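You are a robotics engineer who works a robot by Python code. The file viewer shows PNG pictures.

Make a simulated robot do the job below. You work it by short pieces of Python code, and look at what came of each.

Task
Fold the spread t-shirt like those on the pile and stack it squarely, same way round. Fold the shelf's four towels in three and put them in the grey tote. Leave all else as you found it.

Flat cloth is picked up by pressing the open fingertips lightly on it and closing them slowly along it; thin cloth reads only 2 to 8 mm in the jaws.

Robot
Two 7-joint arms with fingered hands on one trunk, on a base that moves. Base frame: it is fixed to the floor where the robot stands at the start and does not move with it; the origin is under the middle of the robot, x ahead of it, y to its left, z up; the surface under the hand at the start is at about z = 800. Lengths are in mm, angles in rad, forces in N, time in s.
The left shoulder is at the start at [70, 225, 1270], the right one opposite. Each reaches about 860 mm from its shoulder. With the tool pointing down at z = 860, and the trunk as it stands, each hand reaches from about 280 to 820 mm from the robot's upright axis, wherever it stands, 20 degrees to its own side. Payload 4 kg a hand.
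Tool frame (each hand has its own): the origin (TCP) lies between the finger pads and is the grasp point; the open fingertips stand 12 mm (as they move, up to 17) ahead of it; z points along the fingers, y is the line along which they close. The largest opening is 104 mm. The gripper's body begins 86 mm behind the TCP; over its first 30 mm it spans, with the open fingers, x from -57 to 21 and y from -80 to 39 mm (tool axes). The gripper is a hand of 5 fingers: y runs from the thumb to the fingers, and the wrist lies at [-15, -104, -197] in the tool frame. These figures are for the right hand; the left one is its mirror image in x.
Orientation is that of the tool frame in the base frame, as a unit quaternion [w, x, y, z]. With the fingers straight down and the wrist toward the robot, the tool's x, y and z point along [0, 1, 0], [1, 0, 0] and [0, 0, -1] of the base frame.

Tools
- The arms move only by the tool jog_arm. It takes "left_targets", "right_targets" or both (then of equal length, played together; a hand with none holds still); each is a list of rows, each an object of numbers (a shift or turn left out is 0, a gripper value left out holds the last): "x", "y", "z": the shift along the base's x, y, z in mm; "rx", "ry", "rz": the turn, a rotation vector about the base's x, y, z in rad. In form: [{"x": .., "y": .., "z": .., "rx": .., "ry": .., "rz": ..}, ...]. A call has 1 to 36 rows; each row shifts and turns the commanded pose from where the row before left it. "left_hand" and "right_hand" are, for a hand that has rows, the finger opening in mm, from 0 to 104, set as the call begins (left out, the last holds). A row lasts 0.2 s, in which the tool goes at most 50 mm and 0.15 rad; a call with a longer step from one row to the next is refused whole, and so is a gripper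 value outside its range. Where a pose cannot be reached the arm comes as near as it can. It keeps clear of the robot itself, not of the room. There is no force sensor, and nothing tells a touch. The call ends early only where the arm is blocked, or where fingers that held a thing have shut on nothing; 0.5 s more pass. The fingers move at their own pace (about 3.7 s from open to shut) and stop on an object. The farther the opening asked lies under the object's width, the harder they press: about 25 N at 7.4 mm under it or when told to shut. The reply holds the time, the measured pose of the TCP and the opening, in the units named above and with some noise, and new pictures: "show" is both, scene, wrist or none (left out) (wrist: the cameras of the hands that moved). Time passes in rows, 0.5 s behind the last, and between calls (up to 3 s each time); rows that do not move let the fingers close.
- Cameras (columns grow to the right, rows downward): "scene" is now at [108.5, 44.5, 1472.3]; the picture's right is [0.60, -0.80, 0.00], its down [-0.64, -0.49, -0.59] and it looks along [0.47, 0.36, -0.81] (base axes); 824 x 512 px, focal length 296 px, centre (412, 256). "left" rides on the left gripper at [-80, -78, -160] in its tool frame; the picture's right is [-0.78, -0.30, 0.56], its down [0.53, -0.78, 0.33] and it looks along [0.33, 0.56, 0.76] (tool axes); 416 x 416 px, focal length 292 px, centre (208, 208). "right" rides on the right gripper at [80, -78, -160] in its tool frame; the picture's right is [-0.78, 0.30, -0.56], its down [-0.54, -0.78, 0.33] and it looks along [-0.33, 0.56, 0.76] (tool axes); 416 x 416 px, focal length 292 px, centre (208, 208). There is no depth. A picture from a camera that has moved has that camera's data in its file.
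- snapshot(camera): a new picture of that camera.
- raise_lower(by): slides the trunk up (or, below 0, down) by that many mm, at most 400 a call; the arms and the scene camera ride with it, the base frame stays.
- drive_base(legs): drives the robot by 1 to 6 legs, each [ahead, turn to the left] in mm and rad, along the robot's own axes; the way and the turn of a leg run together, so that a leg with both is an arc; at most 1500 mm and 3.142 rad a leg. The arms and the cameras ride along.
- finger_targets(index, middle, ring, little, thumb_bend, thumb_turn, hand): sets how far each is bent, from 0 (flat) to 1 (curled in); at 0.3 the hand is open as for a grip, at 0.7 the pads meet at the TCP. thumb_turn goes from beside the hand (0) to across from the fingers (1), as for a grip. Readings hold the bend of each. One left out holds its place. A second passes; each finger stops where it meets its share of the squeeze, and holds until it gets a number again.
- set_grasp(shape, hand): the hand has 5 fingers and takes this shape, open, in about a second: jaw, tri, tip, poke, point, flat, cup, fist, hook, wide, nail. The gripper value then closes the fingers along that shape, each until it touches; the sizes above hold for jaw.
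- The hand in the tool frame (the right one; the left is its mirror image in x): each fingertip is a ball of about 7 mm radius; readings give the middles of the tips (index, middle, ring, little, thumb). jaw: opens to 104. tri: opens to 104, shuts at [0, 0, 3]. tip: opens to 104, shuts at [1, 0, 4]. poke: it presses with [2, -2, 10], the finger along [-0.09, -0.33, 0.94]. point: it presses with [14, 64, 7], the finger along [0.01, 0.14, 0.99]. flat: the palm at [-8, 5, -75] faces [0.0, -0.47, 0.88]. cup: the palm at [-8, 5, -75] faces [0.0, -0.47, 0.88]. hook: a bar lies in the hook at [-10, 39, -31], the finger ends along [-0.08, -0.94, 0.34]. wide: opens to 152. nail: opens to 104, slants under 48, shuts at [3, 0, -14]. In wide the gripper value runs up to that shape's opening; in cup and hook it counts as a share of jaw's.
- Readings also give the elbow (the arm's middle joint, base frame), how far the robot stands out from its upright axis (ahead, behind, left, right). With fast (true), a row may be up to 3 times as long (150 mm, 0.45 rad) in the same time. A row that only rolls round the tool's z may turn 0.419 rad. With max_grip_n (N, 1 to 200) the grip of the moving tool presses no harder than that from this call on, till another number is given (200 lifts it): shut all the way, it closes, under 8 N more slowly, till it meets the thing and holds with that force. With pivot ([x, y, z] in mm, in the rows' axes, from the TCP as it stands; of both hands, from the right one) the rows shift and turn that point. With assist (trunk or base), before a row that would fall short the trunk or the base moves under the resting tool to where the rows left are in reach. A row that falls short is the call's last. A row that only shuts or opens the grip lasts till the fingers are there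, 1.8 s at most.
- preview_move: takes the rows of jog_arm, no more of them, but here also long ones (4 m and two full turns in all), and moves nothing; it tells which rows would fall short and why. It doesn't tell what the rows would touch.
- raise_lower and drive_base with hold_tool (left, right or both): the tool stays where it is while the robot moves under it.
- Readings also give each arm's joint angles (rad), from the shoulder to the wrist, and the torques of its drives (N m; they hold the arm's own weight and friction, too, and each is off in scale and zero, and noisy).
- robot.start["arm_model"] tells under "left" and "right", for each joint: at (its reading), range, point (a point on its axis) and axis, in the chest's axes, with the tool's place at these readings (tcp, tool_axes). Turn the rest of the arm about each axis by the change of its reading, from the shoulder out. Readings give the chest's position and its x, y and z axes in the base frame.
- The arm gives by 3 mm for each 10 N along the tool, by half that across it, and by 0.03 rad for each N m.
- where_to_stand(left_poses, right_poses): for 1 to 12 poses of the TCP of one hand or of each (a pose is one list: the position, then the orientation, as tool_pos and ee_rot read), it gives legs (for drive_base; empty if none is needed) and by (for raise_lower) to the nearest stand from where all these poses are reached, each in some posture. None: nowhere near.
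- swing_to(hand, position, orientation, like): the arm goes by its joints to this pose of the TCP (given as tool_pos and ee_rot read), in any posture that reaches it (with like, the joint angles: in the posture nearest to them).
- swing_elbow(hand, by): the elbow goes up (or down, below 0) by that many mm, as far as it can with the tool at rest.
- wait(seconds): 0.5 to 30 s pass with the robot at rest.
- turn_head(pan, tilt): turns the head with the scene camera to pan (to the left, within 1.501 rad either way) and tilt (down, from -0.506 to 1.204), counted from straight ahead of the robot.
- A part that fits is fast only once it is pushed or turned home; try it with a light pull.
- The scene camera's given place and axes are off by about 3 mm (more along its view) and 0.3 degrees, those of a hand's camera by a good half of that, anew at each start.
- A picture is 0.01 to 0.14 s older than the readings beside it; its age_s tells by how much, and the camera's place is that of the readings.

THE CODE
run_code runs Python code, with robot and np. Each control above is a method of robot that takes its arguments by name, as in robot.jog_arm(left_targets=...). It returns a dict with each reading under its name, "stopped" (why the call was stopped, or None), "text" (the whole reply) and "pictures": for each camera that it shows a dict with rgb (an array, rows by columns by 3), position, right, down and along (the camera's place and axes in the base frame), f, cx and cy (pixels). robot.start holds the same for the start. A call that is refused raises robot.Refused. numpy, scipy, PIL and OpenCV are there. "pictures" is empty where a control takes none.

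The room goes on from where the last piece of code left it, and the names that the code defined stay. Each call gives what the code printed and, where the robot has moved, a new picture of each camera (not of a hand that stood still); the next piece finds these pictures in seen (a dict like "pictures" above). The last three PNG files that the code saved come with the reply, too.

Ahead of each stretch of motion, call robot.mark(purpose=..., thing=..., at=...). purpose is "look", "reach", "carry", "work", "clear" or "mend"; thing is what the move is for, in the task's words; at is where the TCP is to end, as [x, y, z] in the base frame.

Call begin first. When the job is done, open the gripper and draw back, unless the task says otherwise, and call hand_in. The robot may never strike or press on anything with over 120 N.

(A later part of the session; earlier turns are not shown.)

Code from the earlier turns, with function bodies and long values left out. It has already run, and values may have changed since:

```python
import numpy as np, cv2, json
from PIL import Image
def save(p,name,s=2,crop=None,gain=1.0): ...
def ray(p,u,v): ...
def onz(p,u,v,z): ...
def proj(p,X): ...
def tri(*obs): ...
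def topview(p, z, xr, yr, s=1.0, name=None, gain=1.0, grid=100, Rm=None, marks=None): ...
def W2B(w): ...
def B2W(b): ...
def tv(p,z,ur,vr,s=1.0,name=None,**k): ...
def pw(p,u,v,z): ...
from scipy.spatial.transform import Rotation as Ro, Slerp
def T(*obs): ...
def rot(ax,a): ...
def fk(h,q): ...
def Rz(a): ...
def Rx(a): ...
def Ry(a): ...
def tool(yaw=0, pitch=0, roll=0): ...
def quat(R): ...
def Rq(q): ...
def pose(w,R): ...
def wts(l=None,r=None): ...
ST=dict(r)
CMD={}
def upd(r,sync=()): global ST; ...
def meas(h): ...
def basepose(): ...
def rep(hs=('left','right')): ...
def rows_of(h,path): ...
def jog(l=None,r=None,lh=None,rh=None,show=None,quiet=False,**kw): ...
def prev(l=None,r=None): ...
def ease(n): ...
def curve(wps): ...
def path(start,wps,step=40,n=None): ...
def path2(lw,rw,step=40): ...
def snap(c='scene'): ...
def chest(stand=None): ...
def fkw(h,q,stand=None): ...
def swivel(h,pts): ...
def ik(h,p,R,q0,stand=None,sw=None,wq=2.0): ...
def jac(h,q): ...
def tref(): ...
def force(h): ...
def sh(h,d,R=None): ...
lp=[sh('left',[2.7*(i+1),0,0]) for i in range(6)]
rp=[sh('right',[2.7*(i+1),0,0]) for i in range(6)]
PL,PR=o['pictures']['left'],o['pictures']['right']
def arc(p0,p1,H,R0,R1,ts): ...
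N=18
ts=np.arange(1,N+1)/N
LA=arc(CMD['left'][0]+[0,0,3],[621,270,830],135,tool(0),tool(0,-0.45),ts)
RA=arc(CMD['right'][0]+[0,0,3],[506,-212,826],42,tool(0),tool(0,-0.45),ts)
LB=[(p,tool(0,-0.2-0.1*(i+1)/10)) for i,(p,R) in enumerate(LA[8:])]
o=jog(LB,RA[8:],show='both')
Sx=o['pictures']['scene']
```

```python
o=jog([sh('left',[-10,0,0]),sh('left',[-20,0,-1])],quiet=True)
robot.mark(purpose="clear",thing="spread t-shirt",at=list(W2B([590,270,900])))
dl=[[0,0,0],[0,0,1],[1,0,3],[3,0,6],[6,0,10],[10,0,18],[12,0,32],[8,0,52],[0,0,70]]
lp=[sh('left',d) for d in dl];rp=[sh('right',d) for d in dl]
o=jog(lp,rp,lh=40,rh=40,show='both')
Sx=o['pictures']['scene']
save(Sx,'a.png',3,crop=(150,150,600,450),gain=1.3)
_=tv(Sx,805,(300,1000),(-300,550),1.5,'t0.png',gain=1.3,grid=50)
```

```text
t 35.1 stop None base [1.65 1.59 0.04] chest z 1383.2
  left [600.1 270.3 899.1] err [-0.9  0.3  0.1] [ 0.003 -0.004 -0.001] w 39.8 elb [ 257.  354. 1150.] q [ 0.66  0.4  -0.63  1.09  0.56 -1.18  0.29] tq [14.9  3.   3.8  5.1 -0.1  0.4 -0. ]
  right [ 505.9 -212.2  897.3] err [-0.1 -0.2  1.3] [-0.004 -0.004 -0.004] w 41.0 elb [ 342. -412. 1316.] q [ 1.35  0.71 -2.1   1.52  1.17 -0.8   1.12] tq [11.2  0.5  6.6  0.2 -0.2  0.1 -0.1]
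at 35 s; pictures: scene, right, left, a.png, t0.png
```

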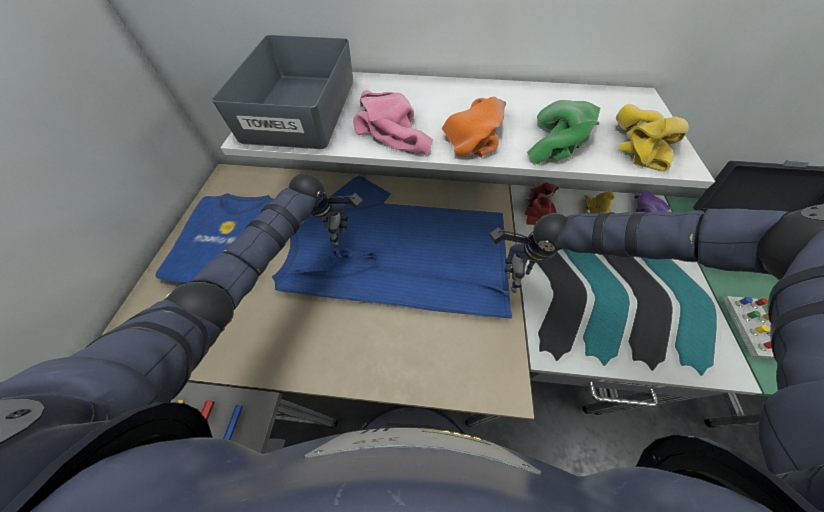

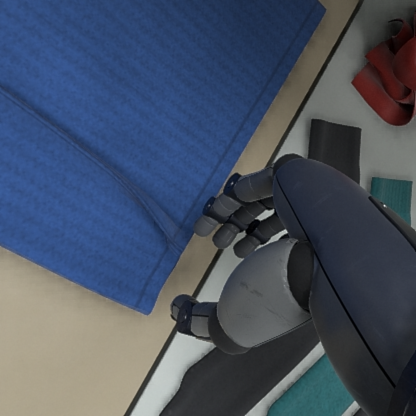

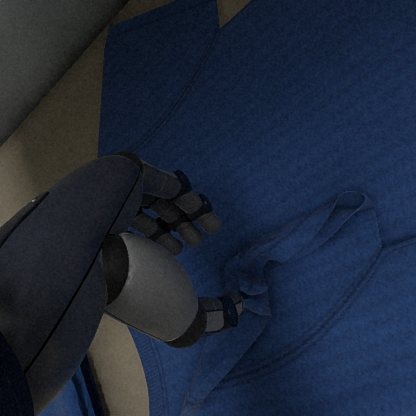

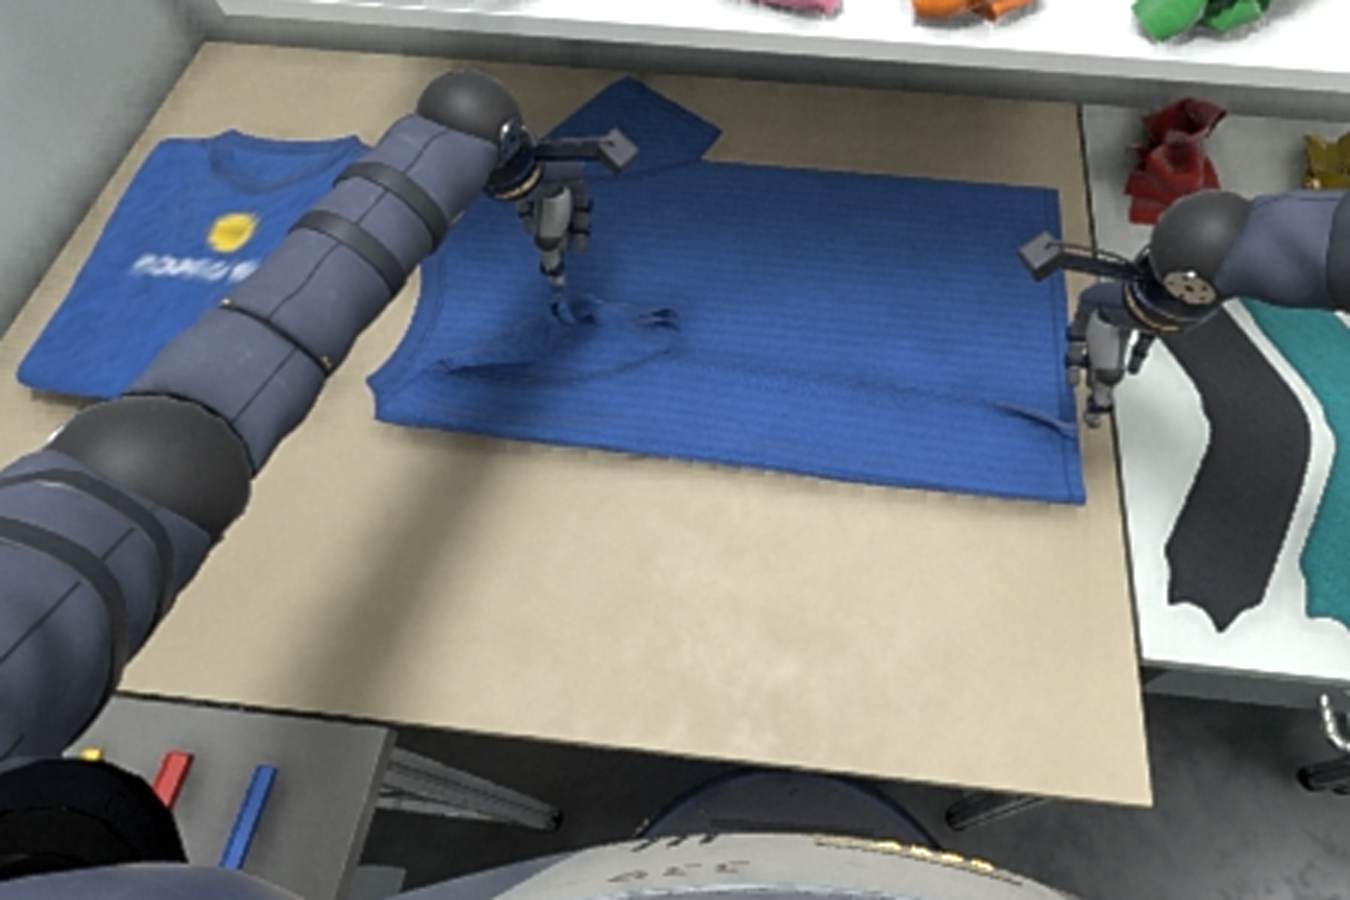

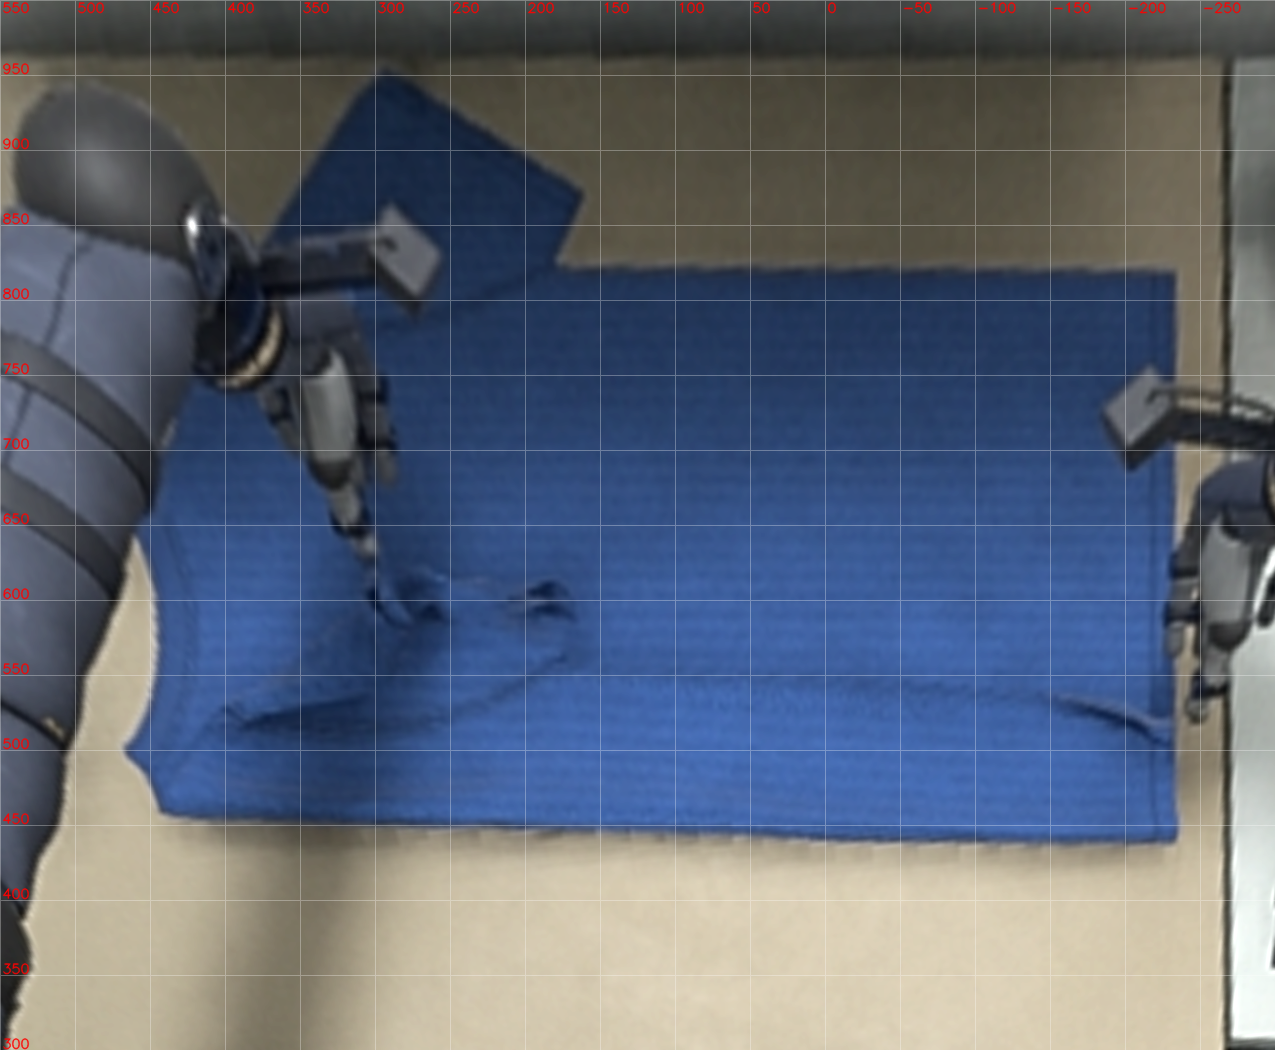

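```python
def avgsnap(c,n=4):
    ps=[snap(c) for i in range(n)];p=dict(ps[-1]);p['rgb']=np.mean([q['rgb'].astype(float) for q in ps],0).astype(np.uint8);return p
def enh(p,name,s=3,crop=None,lo=1,hi=99.5,gam=0.8):
    im=p['rgb'] if isinstance(p,dict) else p
    if crop: im=im[crop[1]:crop[3],crop[0]:crop[2]]
    im=im.astype(float);a,b=np.percentile(im,lo),np.percentile(im,hi)
    im=(np.clip((im-a)/(b-a),0,1)**gam*255).astype(np.uint8)
    Image.fromarray(cv2.resize(im,None,fx=s,fy=s,interpolation=cv2.INTER_CUBIC)).save(name)
t0=ST['clock']
PL=avgsnap('left');PR=snap('right');Sx=avgsnap('scene',3)
enh(PL,'l.png',4,crop=(140,150,416,416));enh(PR,'r.png',4,crop=(0,100,260,350));enh(Sx,'s.png',8,crop=(265,215,425,315))
o=robot.snapshot(camera='scene');print(o.keys(),o.get('clock'))
```

```text
dict_keys(['stopped', 'text', 'taken', 'pictures']) None
at 35 s; pictures: l.png, r.png, s.png
```

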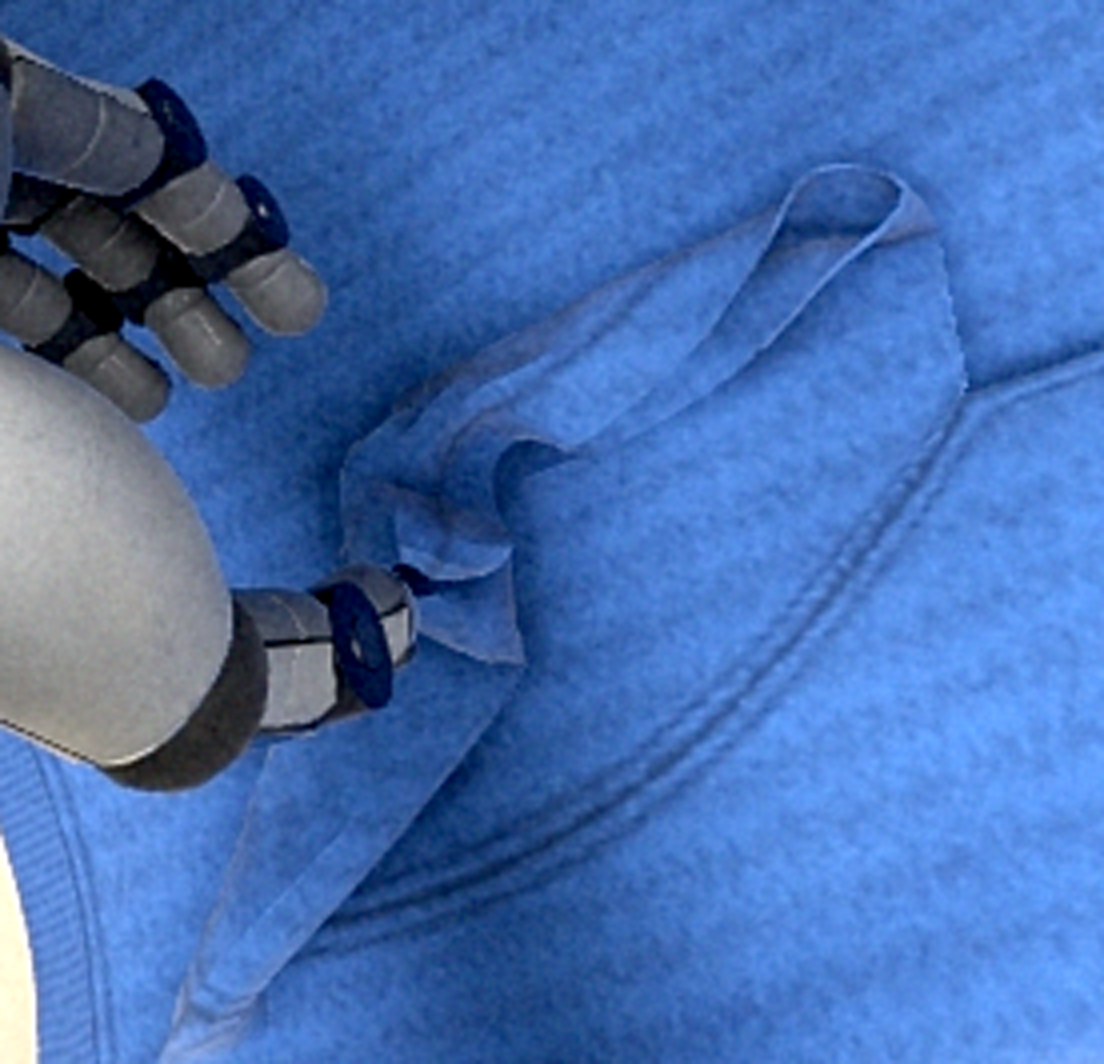

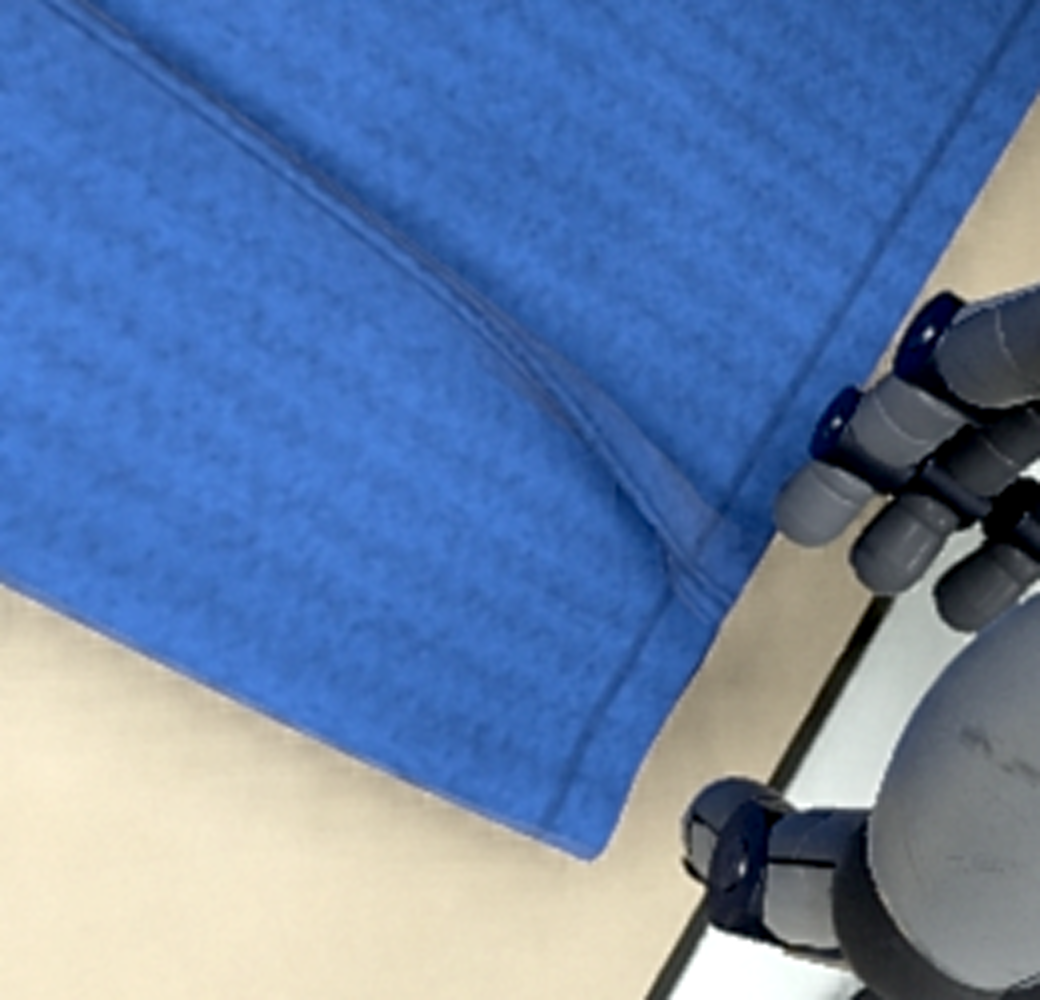

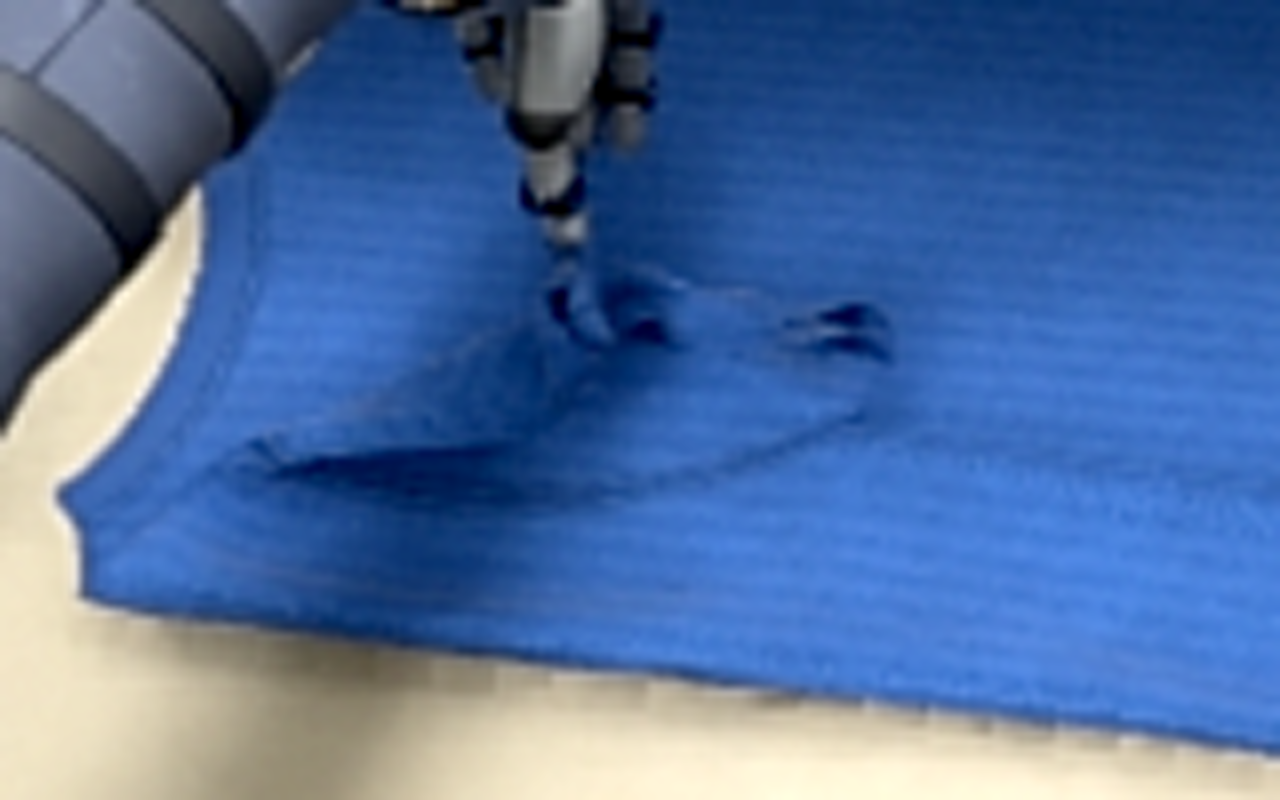

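```python
robot.mark(purpose="work",thing="spread t-shirt, smooth the curled sleeve tip and hem corner",at=list(W2B([675,300,850])))
lp,rp=path2([([510,303,865],tool(0,-0.2)),([492,305,824],tool(0,-0.15))],[([470,-206,865],tool(0,-0.25)),([460,-205,824],tool(0,-0.15))])
l2=path(lp[-1],[([580,303,821.5],tool(0,-0.07)),([668,300,820],tool(0,0))],n=10)+[(np.array([676,300,835.]),tool(0,0.05)),(np.array([676,298,865.]),tool(0,0.1))]
r2=path(rp[-1],[([500,-205,822],tool(0,-0.1)),([548,-205,820],tool(0,0))],n=10)+[(np.array([560,-205,835.]),tool(0,0.05)),(np.array([570,-205,865.]),tool(0,0.1))]
prev(lp+l2,rp+r2)
o=jog(lp+l2,rp+r2)
PL=avgsnap('left');PR=snap('right');Sx=avgsnap('scene',3)
enh(PL,'l.png',2.5);enh(PR,'r.png',2.5);enh(Sx,'s.png',5,crop=(255,195,535,335))
```

```text
every row is in reach
left fingertips at the last pose, as now bent (base frame): [[536.0, 543.0, 864.0], [528.0, 558.0, 864.0], [522.0, 572.0, 868.0], [516.0, 588.0, 880.0], [482.0, 526.0, 859.0]]
right fingertips at the last pose, as now bent (base frame): [[628.0, 48.0, 865.0], [635.0, 32.0, 866.0], [641.0, 17.0, 869.0], [647.0, 3.0, 881.0], [580.0, 21.0, 860.0]]
t 39.7 stop None base [1.65 1.59 0.04] chest z 1383.0
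  left [676.5 297.4 865.2] err [ 0.5 -0.6  0.2] [ 0.001  0.005 -0.001] w 40.2 elb [ 256.  338. 1142.] q [ 0.64  0.34 -0.59  0.84  0.46 -0.6   0.22] tq [14.7  2.9  2.9  5.8 -0.2  0.8  0.1]
  right [ 570.3 -205.8  865.6] err [ 0.3 -0.8  0.6] [ 0.    -0.001 -0.007] w 41.0 elb [ 317. -415. 1257.] q [ 1.09  0.72 -1.97  1.51  0.12 -0.77  1.81] tq [10.9  1.8  6.   1.  -0.5 -0.1 -0. ]
at 40 s; pictures: scene, right, left, l.png, r.png, s.png
```

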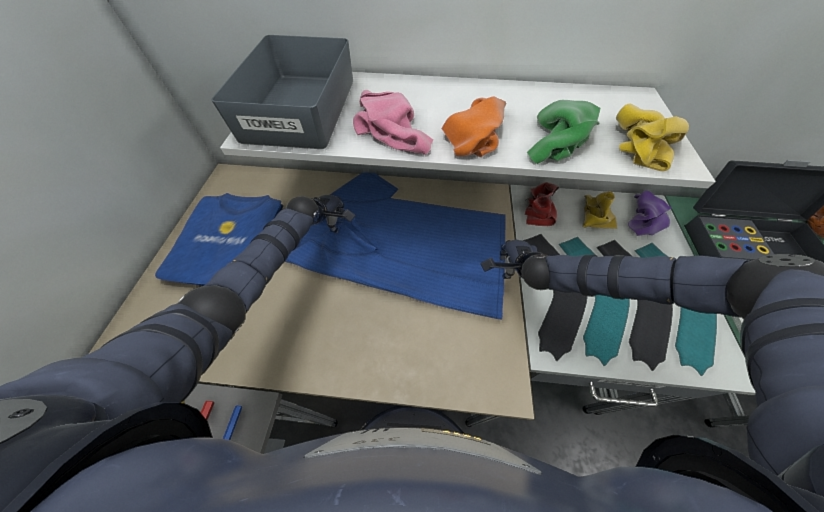

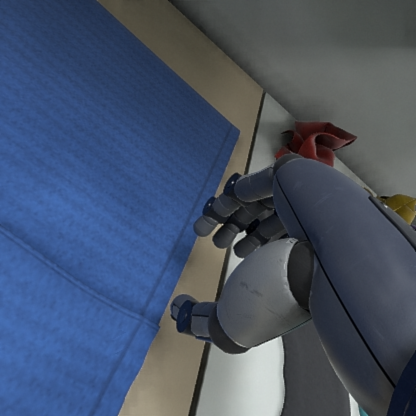

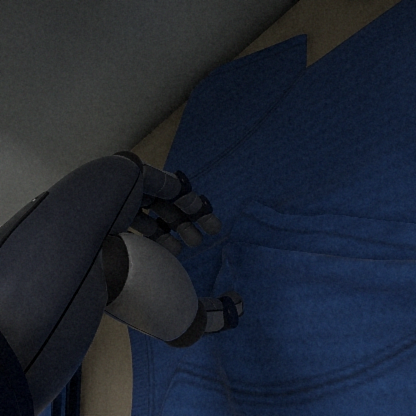

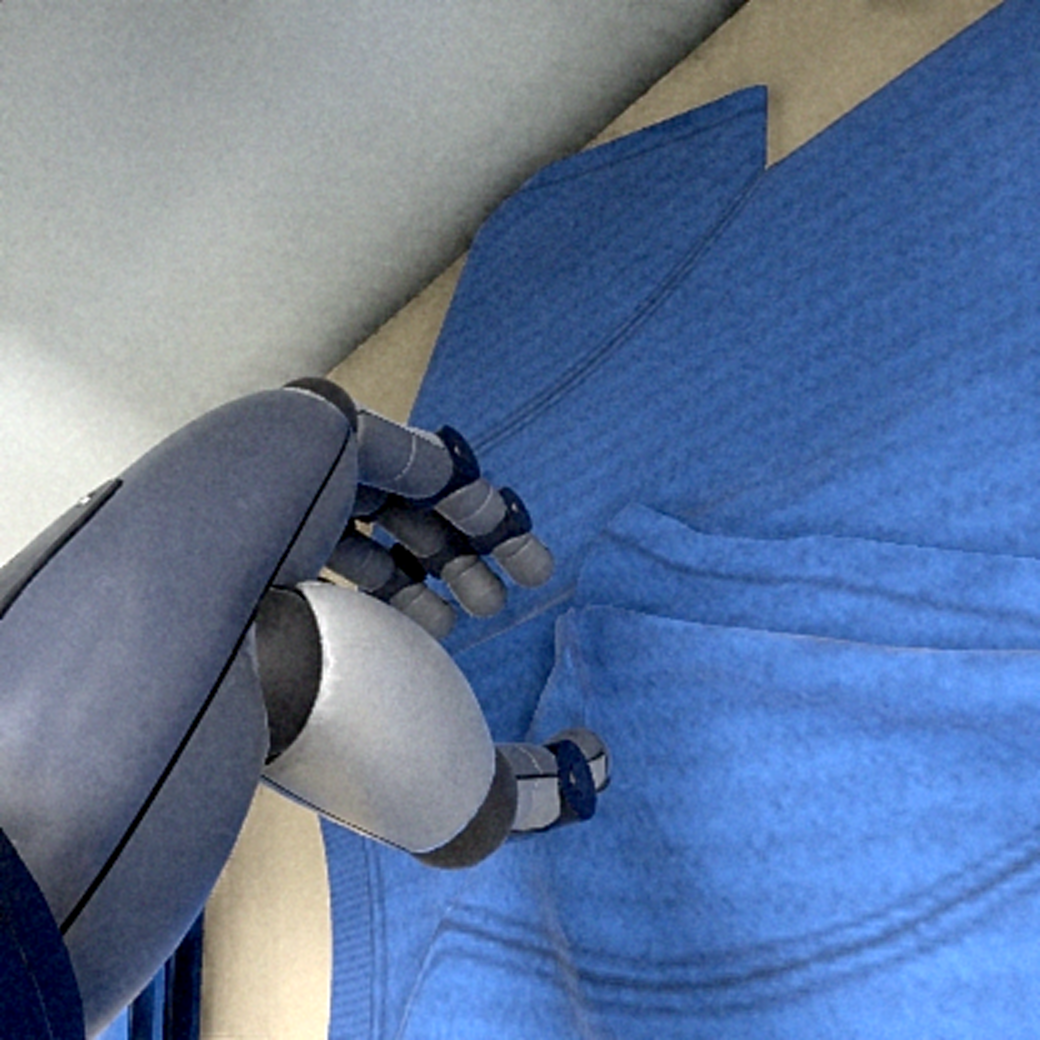

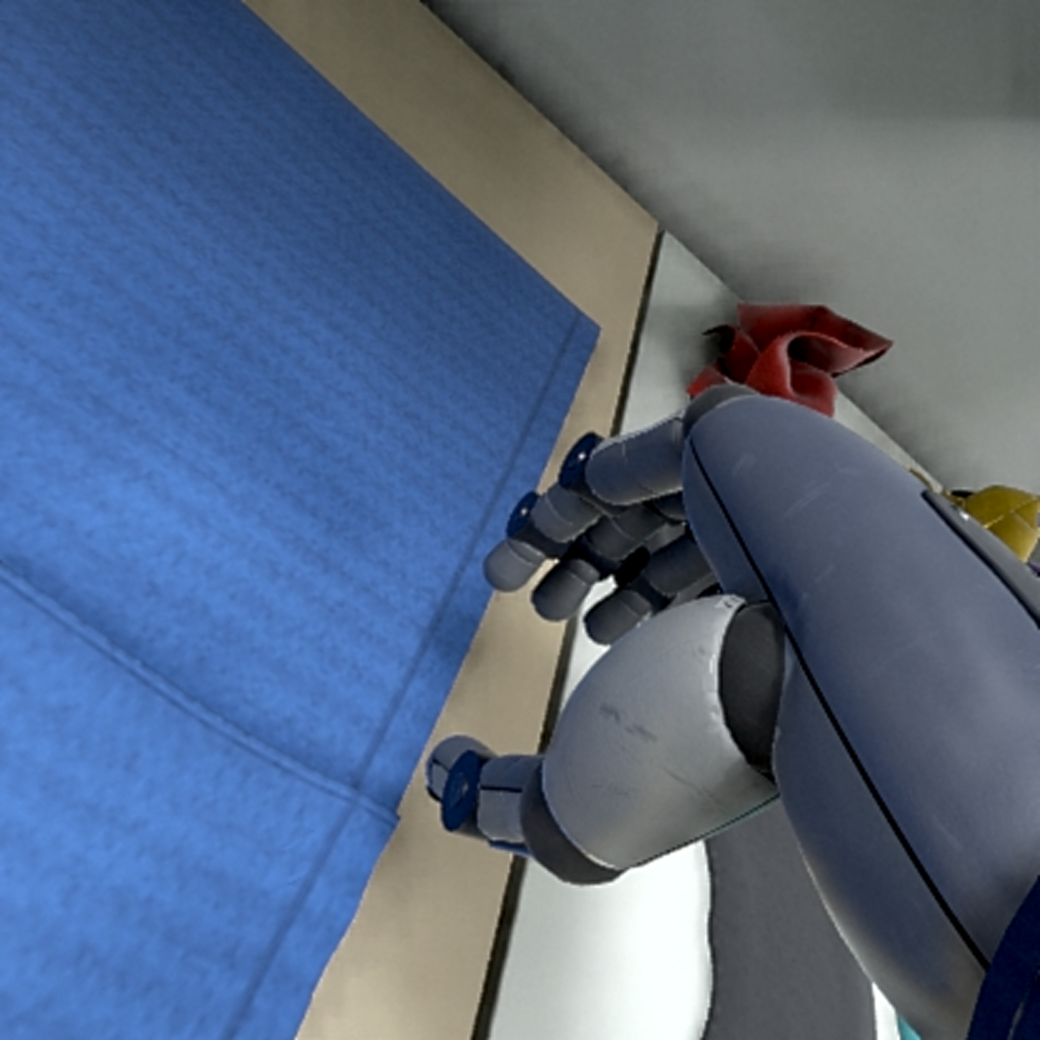

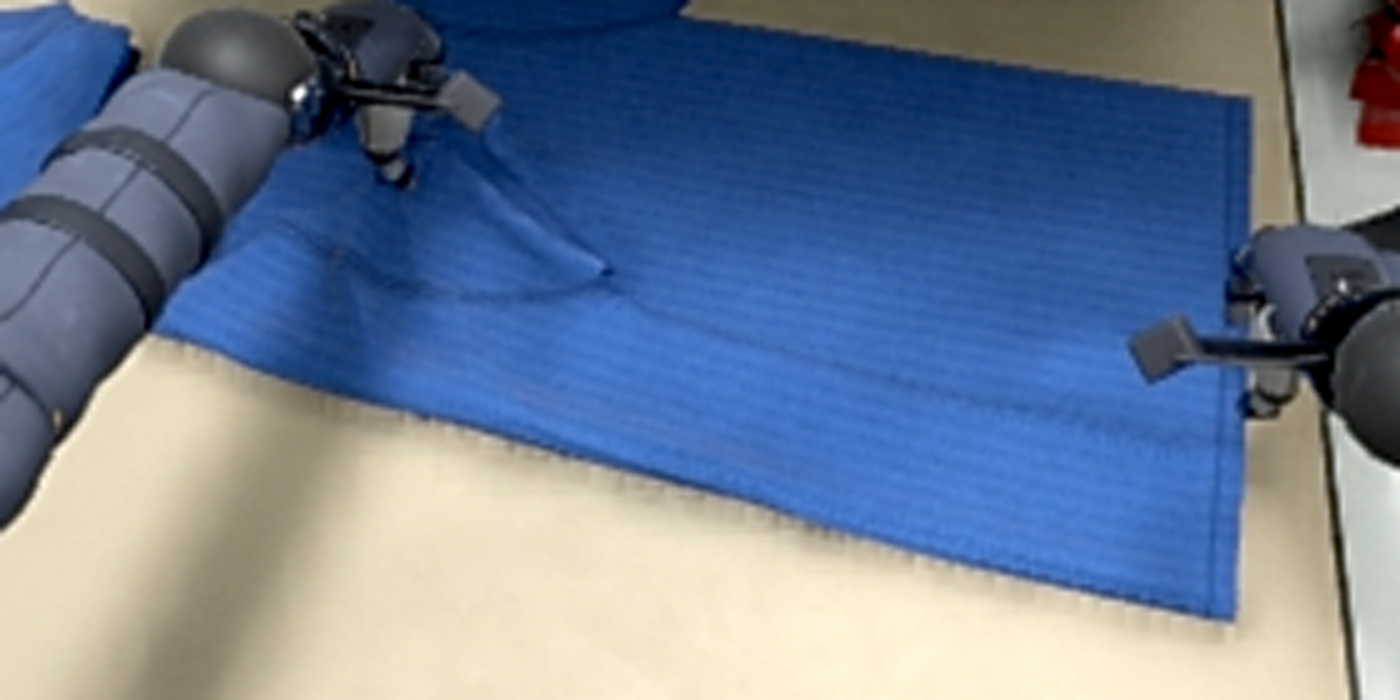

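```python
_=tv(Sx,804,(380,1020),(-300,550),1.6,'t0.png',gain=1.5,grid=50)
_=tv(PL,804,(500,1020),(50,550),2,'t1.png',gain=3,grid=50)
```

```text
at 40 s; pictures: t0.png, t1.png
```

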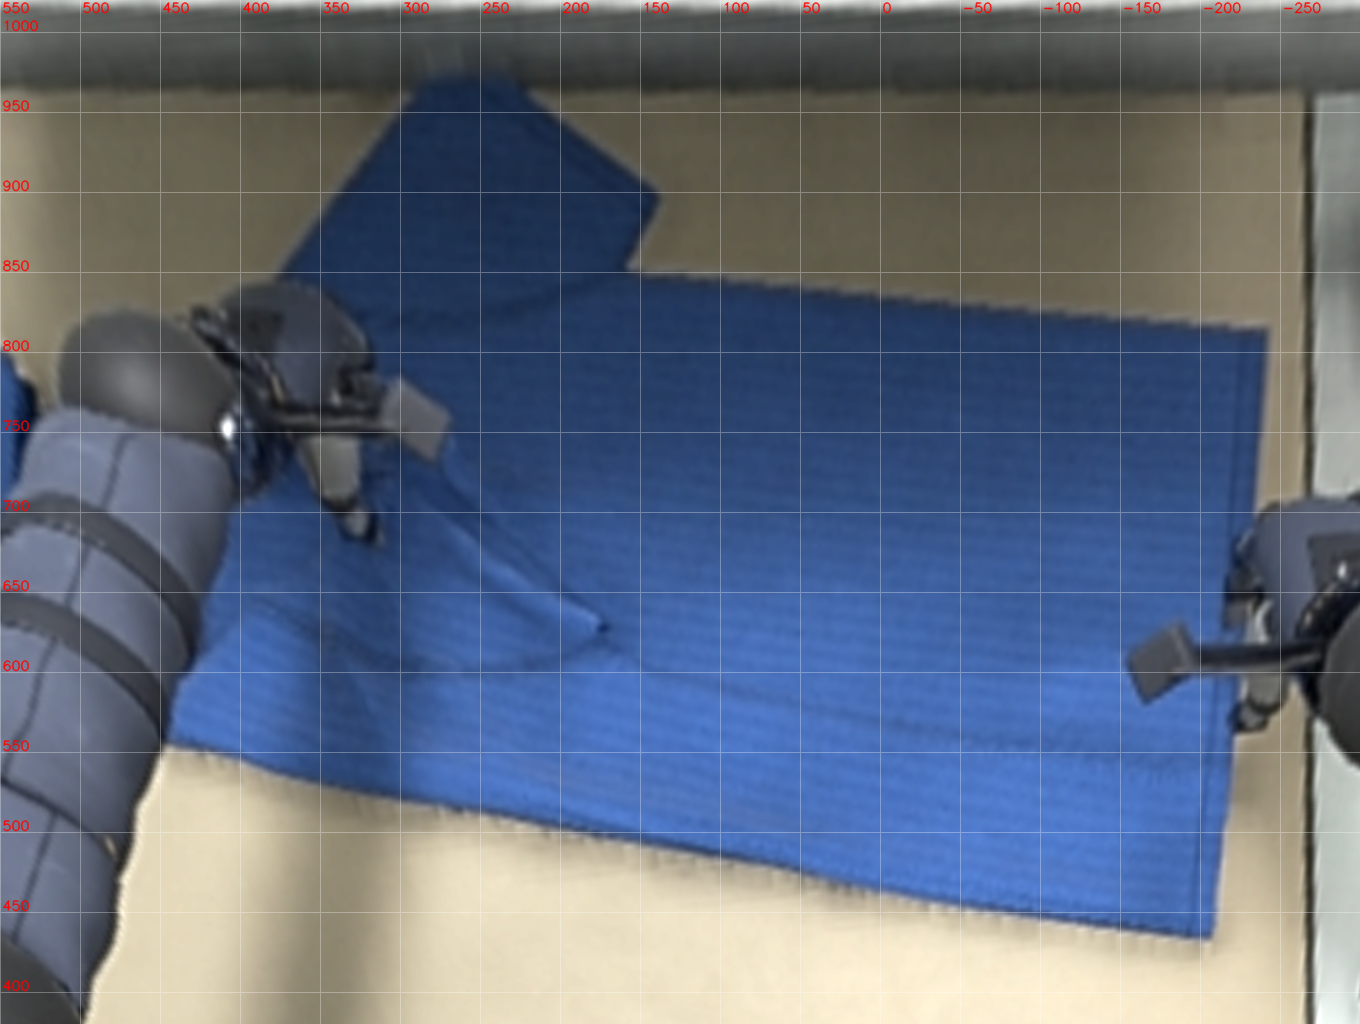

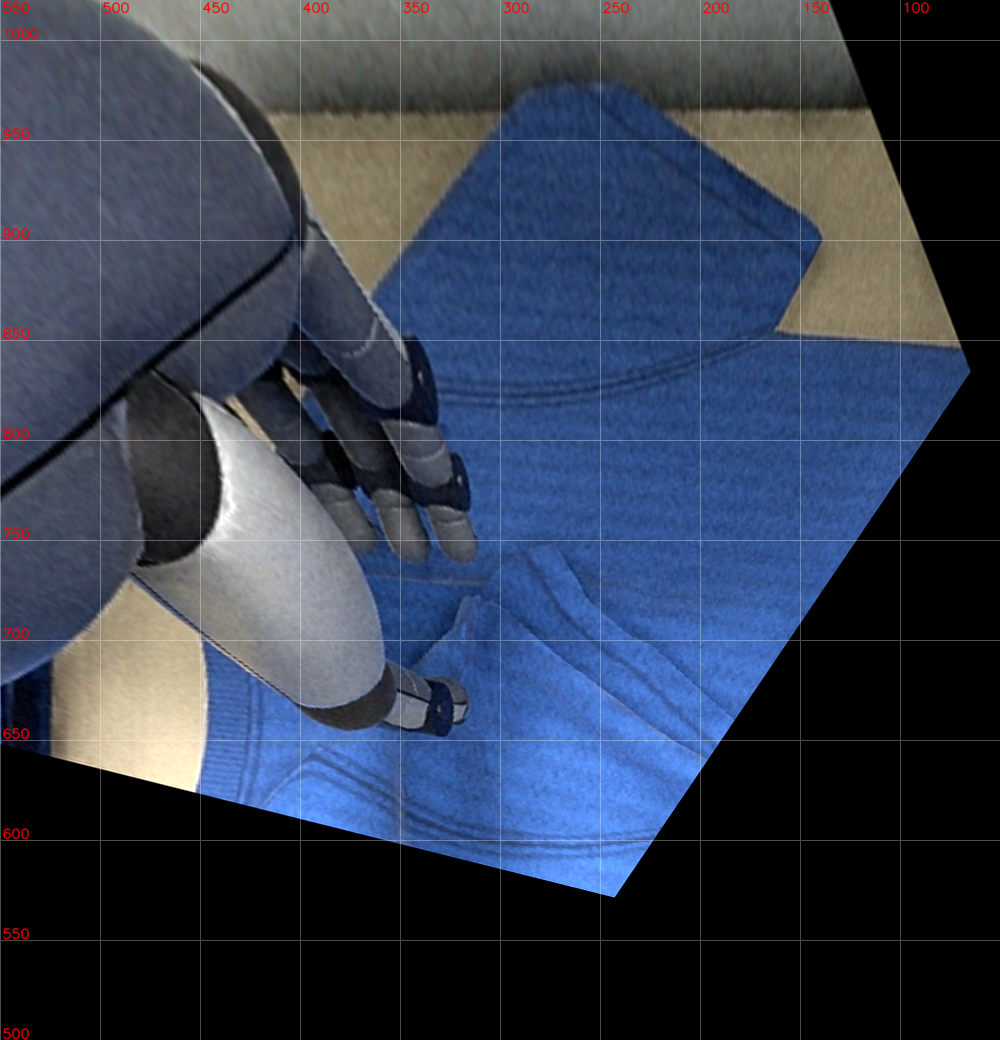

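```python
robot.mark(purpose="mend",thing="spread t-shirt, pull it straight and nearer",at=list(W2B([347,398,815])))
lp,rp=path2([([600,375,858],tool(-0.1)),([585,385,824],tool(-0.13))],[([492,-185,858],tool(-0.1)),([480,-180,824],tool(-0.13))])
lp+=[(np.array([585,385,818.]),tool(-0.13)),(np.array([585,385,814.]),tool(-0.13))]
rp+=[(np.array([480,-180,818.]),tool(-0.13)),(np.array([480,-180,814.]),tool(-0.13))]
o=jog(lp,rp)
l2=path('left',[([347,399,814],tool(0))],n=14);r2=path('right',[([317,-174,814],tool(0))],n=14)
o=jog(l2,r2)
Sx=avgsnap('scene',3)
_=tv(Sx,804,(180,900),(-300,550),1.6,'t0.png',gain=1.5,grid=50)
```

```text
t 41.6 stop None base [1.65 1.59 0.04] chest z 1383.5
  left [585.2 384.8 816.3] err [ 0.2 -0.2  2.3] [ 0.001 -0.002 -0.001] w 40.2 elb [ 202.  403. 1142.] q [ 0.5   0.57 -0.63  0.9   0.94 -0.55 -0.21] tq [11.4  5.7  3.2  3.6  0.2  0.4 -0.1]
  right [ 480.6 -180.1  816. ] err [ 0.6 -0.1  2. ] [-0.006 -0.006 -0.001] w 41.0 elb [ 302. -402. 1217.] q [ 0.93  0.67 -1.95  1.6   0.09 -0.99  1.95] tq [ 9.2  2.5  4.4  1.6 -0.4 -0.1 -0.1]
t 44.9 stop None base [1.65 1.59 0.04] chest z 1383.1
  left [348.6 398.7 816. ] err [ 1.6 -0.3  2. ] [-0.001 -0.003 -0.003] w 35.5 elb [ -24.  460. 1164.] q [-0.4   0.81 -0.22  1.7   0.4  -0.49  0.42] tq [ 1.   9.2  3.6  3.8 -0.1  0.1 -0. ]
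  right [ 317.4 -174.3  815.8] err [ 0.4 -0.3  1.8] [-0.003 -0.002 -0.005] w 39.7 elb [ 249. -436. 1197.] q [ 0.74  0.79 -2.08  1.94 -0.26 -1.23  2.07] tq [ 5.6  3.6  2.8  2.9 -0.2 -0.  -0.1]
at 45 s; pictures: scene, right, left, t0.png
```

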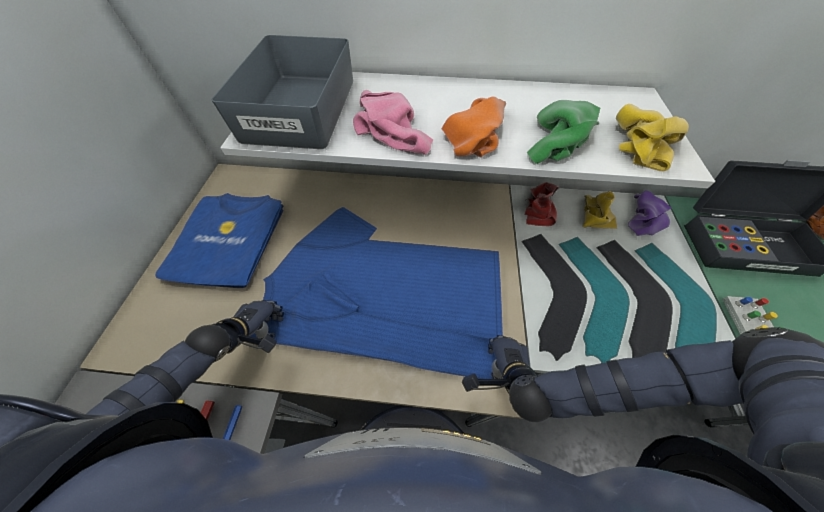

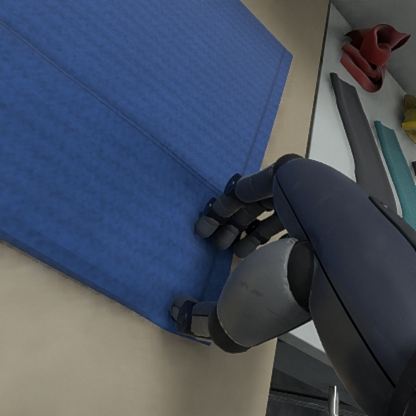

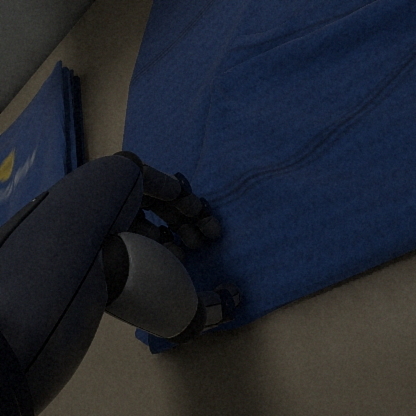

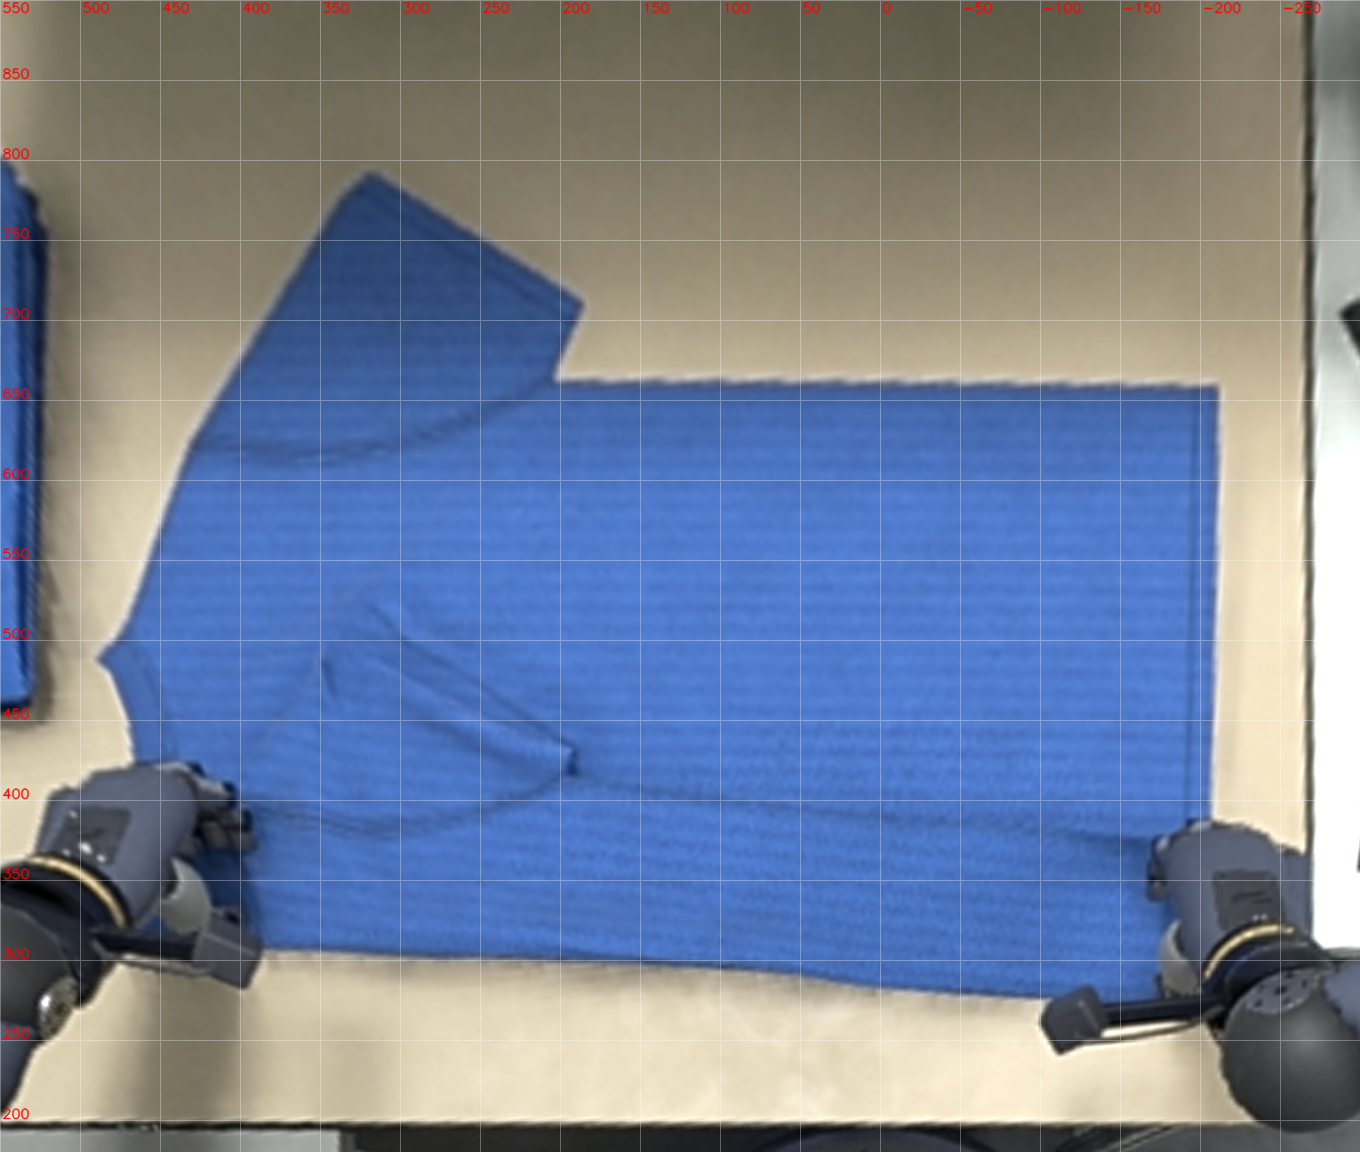

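```python
robot.mark(purpose="mend",thing="spread t-shirt, ease the near fold back out",at=list(W2B([383,402,812])))
Rl=tool(0,-0.03)
lp,rp=path2([([350,399,840],tool(0)),([410,402,840],Rl),([417,402,822],Rl)],[([322,-165,842],tool(0)),([392,140,842],Rl),([400,150,822],Rl)])
for z in(816,812.5):
    lp+=[(np.array([417,402,z]),Rl)];rp+=[(np.array([400,150,z]),Rl)]
o=jog(lp,rp,lh=36,rh=36)
PL=avgsnap('left');PR=snap('right')
enh(PL,'l.png',2.5);enh(PR,'r.png',2.5)
```

```text
t 46.0 stop stopped in row 4 (right hand): the held thing left the tool; the commanded pose is now the measured one base [1.65 1.59 0.04] chest z 1382.4
  left [350.8 399.6 838.6] err [-66.2  -2.4  26.1] [-0.   -0.03 -0.  ] w 33.1 elb [ -26.  470. 1174.] q [-0.44  0.85 -0.18  1.78  0.42 -0.55  0.45] tq [ 2.2  9.6  4.   4.6 -0.1  0.8 -0.1]
  right [ 332.5 -127.7  842.9] err [ -67.5 -277.7   30.4] [-0.006 -0.024 -0.005] w 35.7 elb [ 274. -410. 1192.] q [ 0.8   0.69 -2.04  2.   -0.13 -1.33  2.  ] tq [ 7.2  2.8  4.2  3.1 -0.6 -0.3 -0.1]
clock: 46.0
left_tool_pos: [168.0, 504.5, 838.6]
left_ee_rot: [0.0, 0.553, 0.833, 0.0]
left_grip_width: 33.1
left_shape: jaw
left_bend: [0.56, 0.56, 0.56, 0.56, 0.58, 1.0]
left_fingertips: [[-5.7, 25.1, 3.8], [11.4, 24.9, 4.3], [26.9, 23.9, 0.4], [42.6, 28.1, -13.0], [0.0, -25.1, 3.4]]
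left_joint angles: [-0.435, 0.85, -0.176, 1.777, 0.421, -0.546, 0.449]
left_joint torques: [2.24, 9.6, 4.04, 4.61, -0.11, 0.79, -0.06]
left_elbow: [-207.0, 423.0, 1174.0]
right_tool_pos: [356.0, 11.5, 842.9]
right_ee_rot: [0.001, 0.555, 0.832, -0.004]
right_grip_width: 35.7
right_shape: jaw
right_bend: [0.56, 0.
at 46 s; pictures: scene, right, left, l.png, r.png
```

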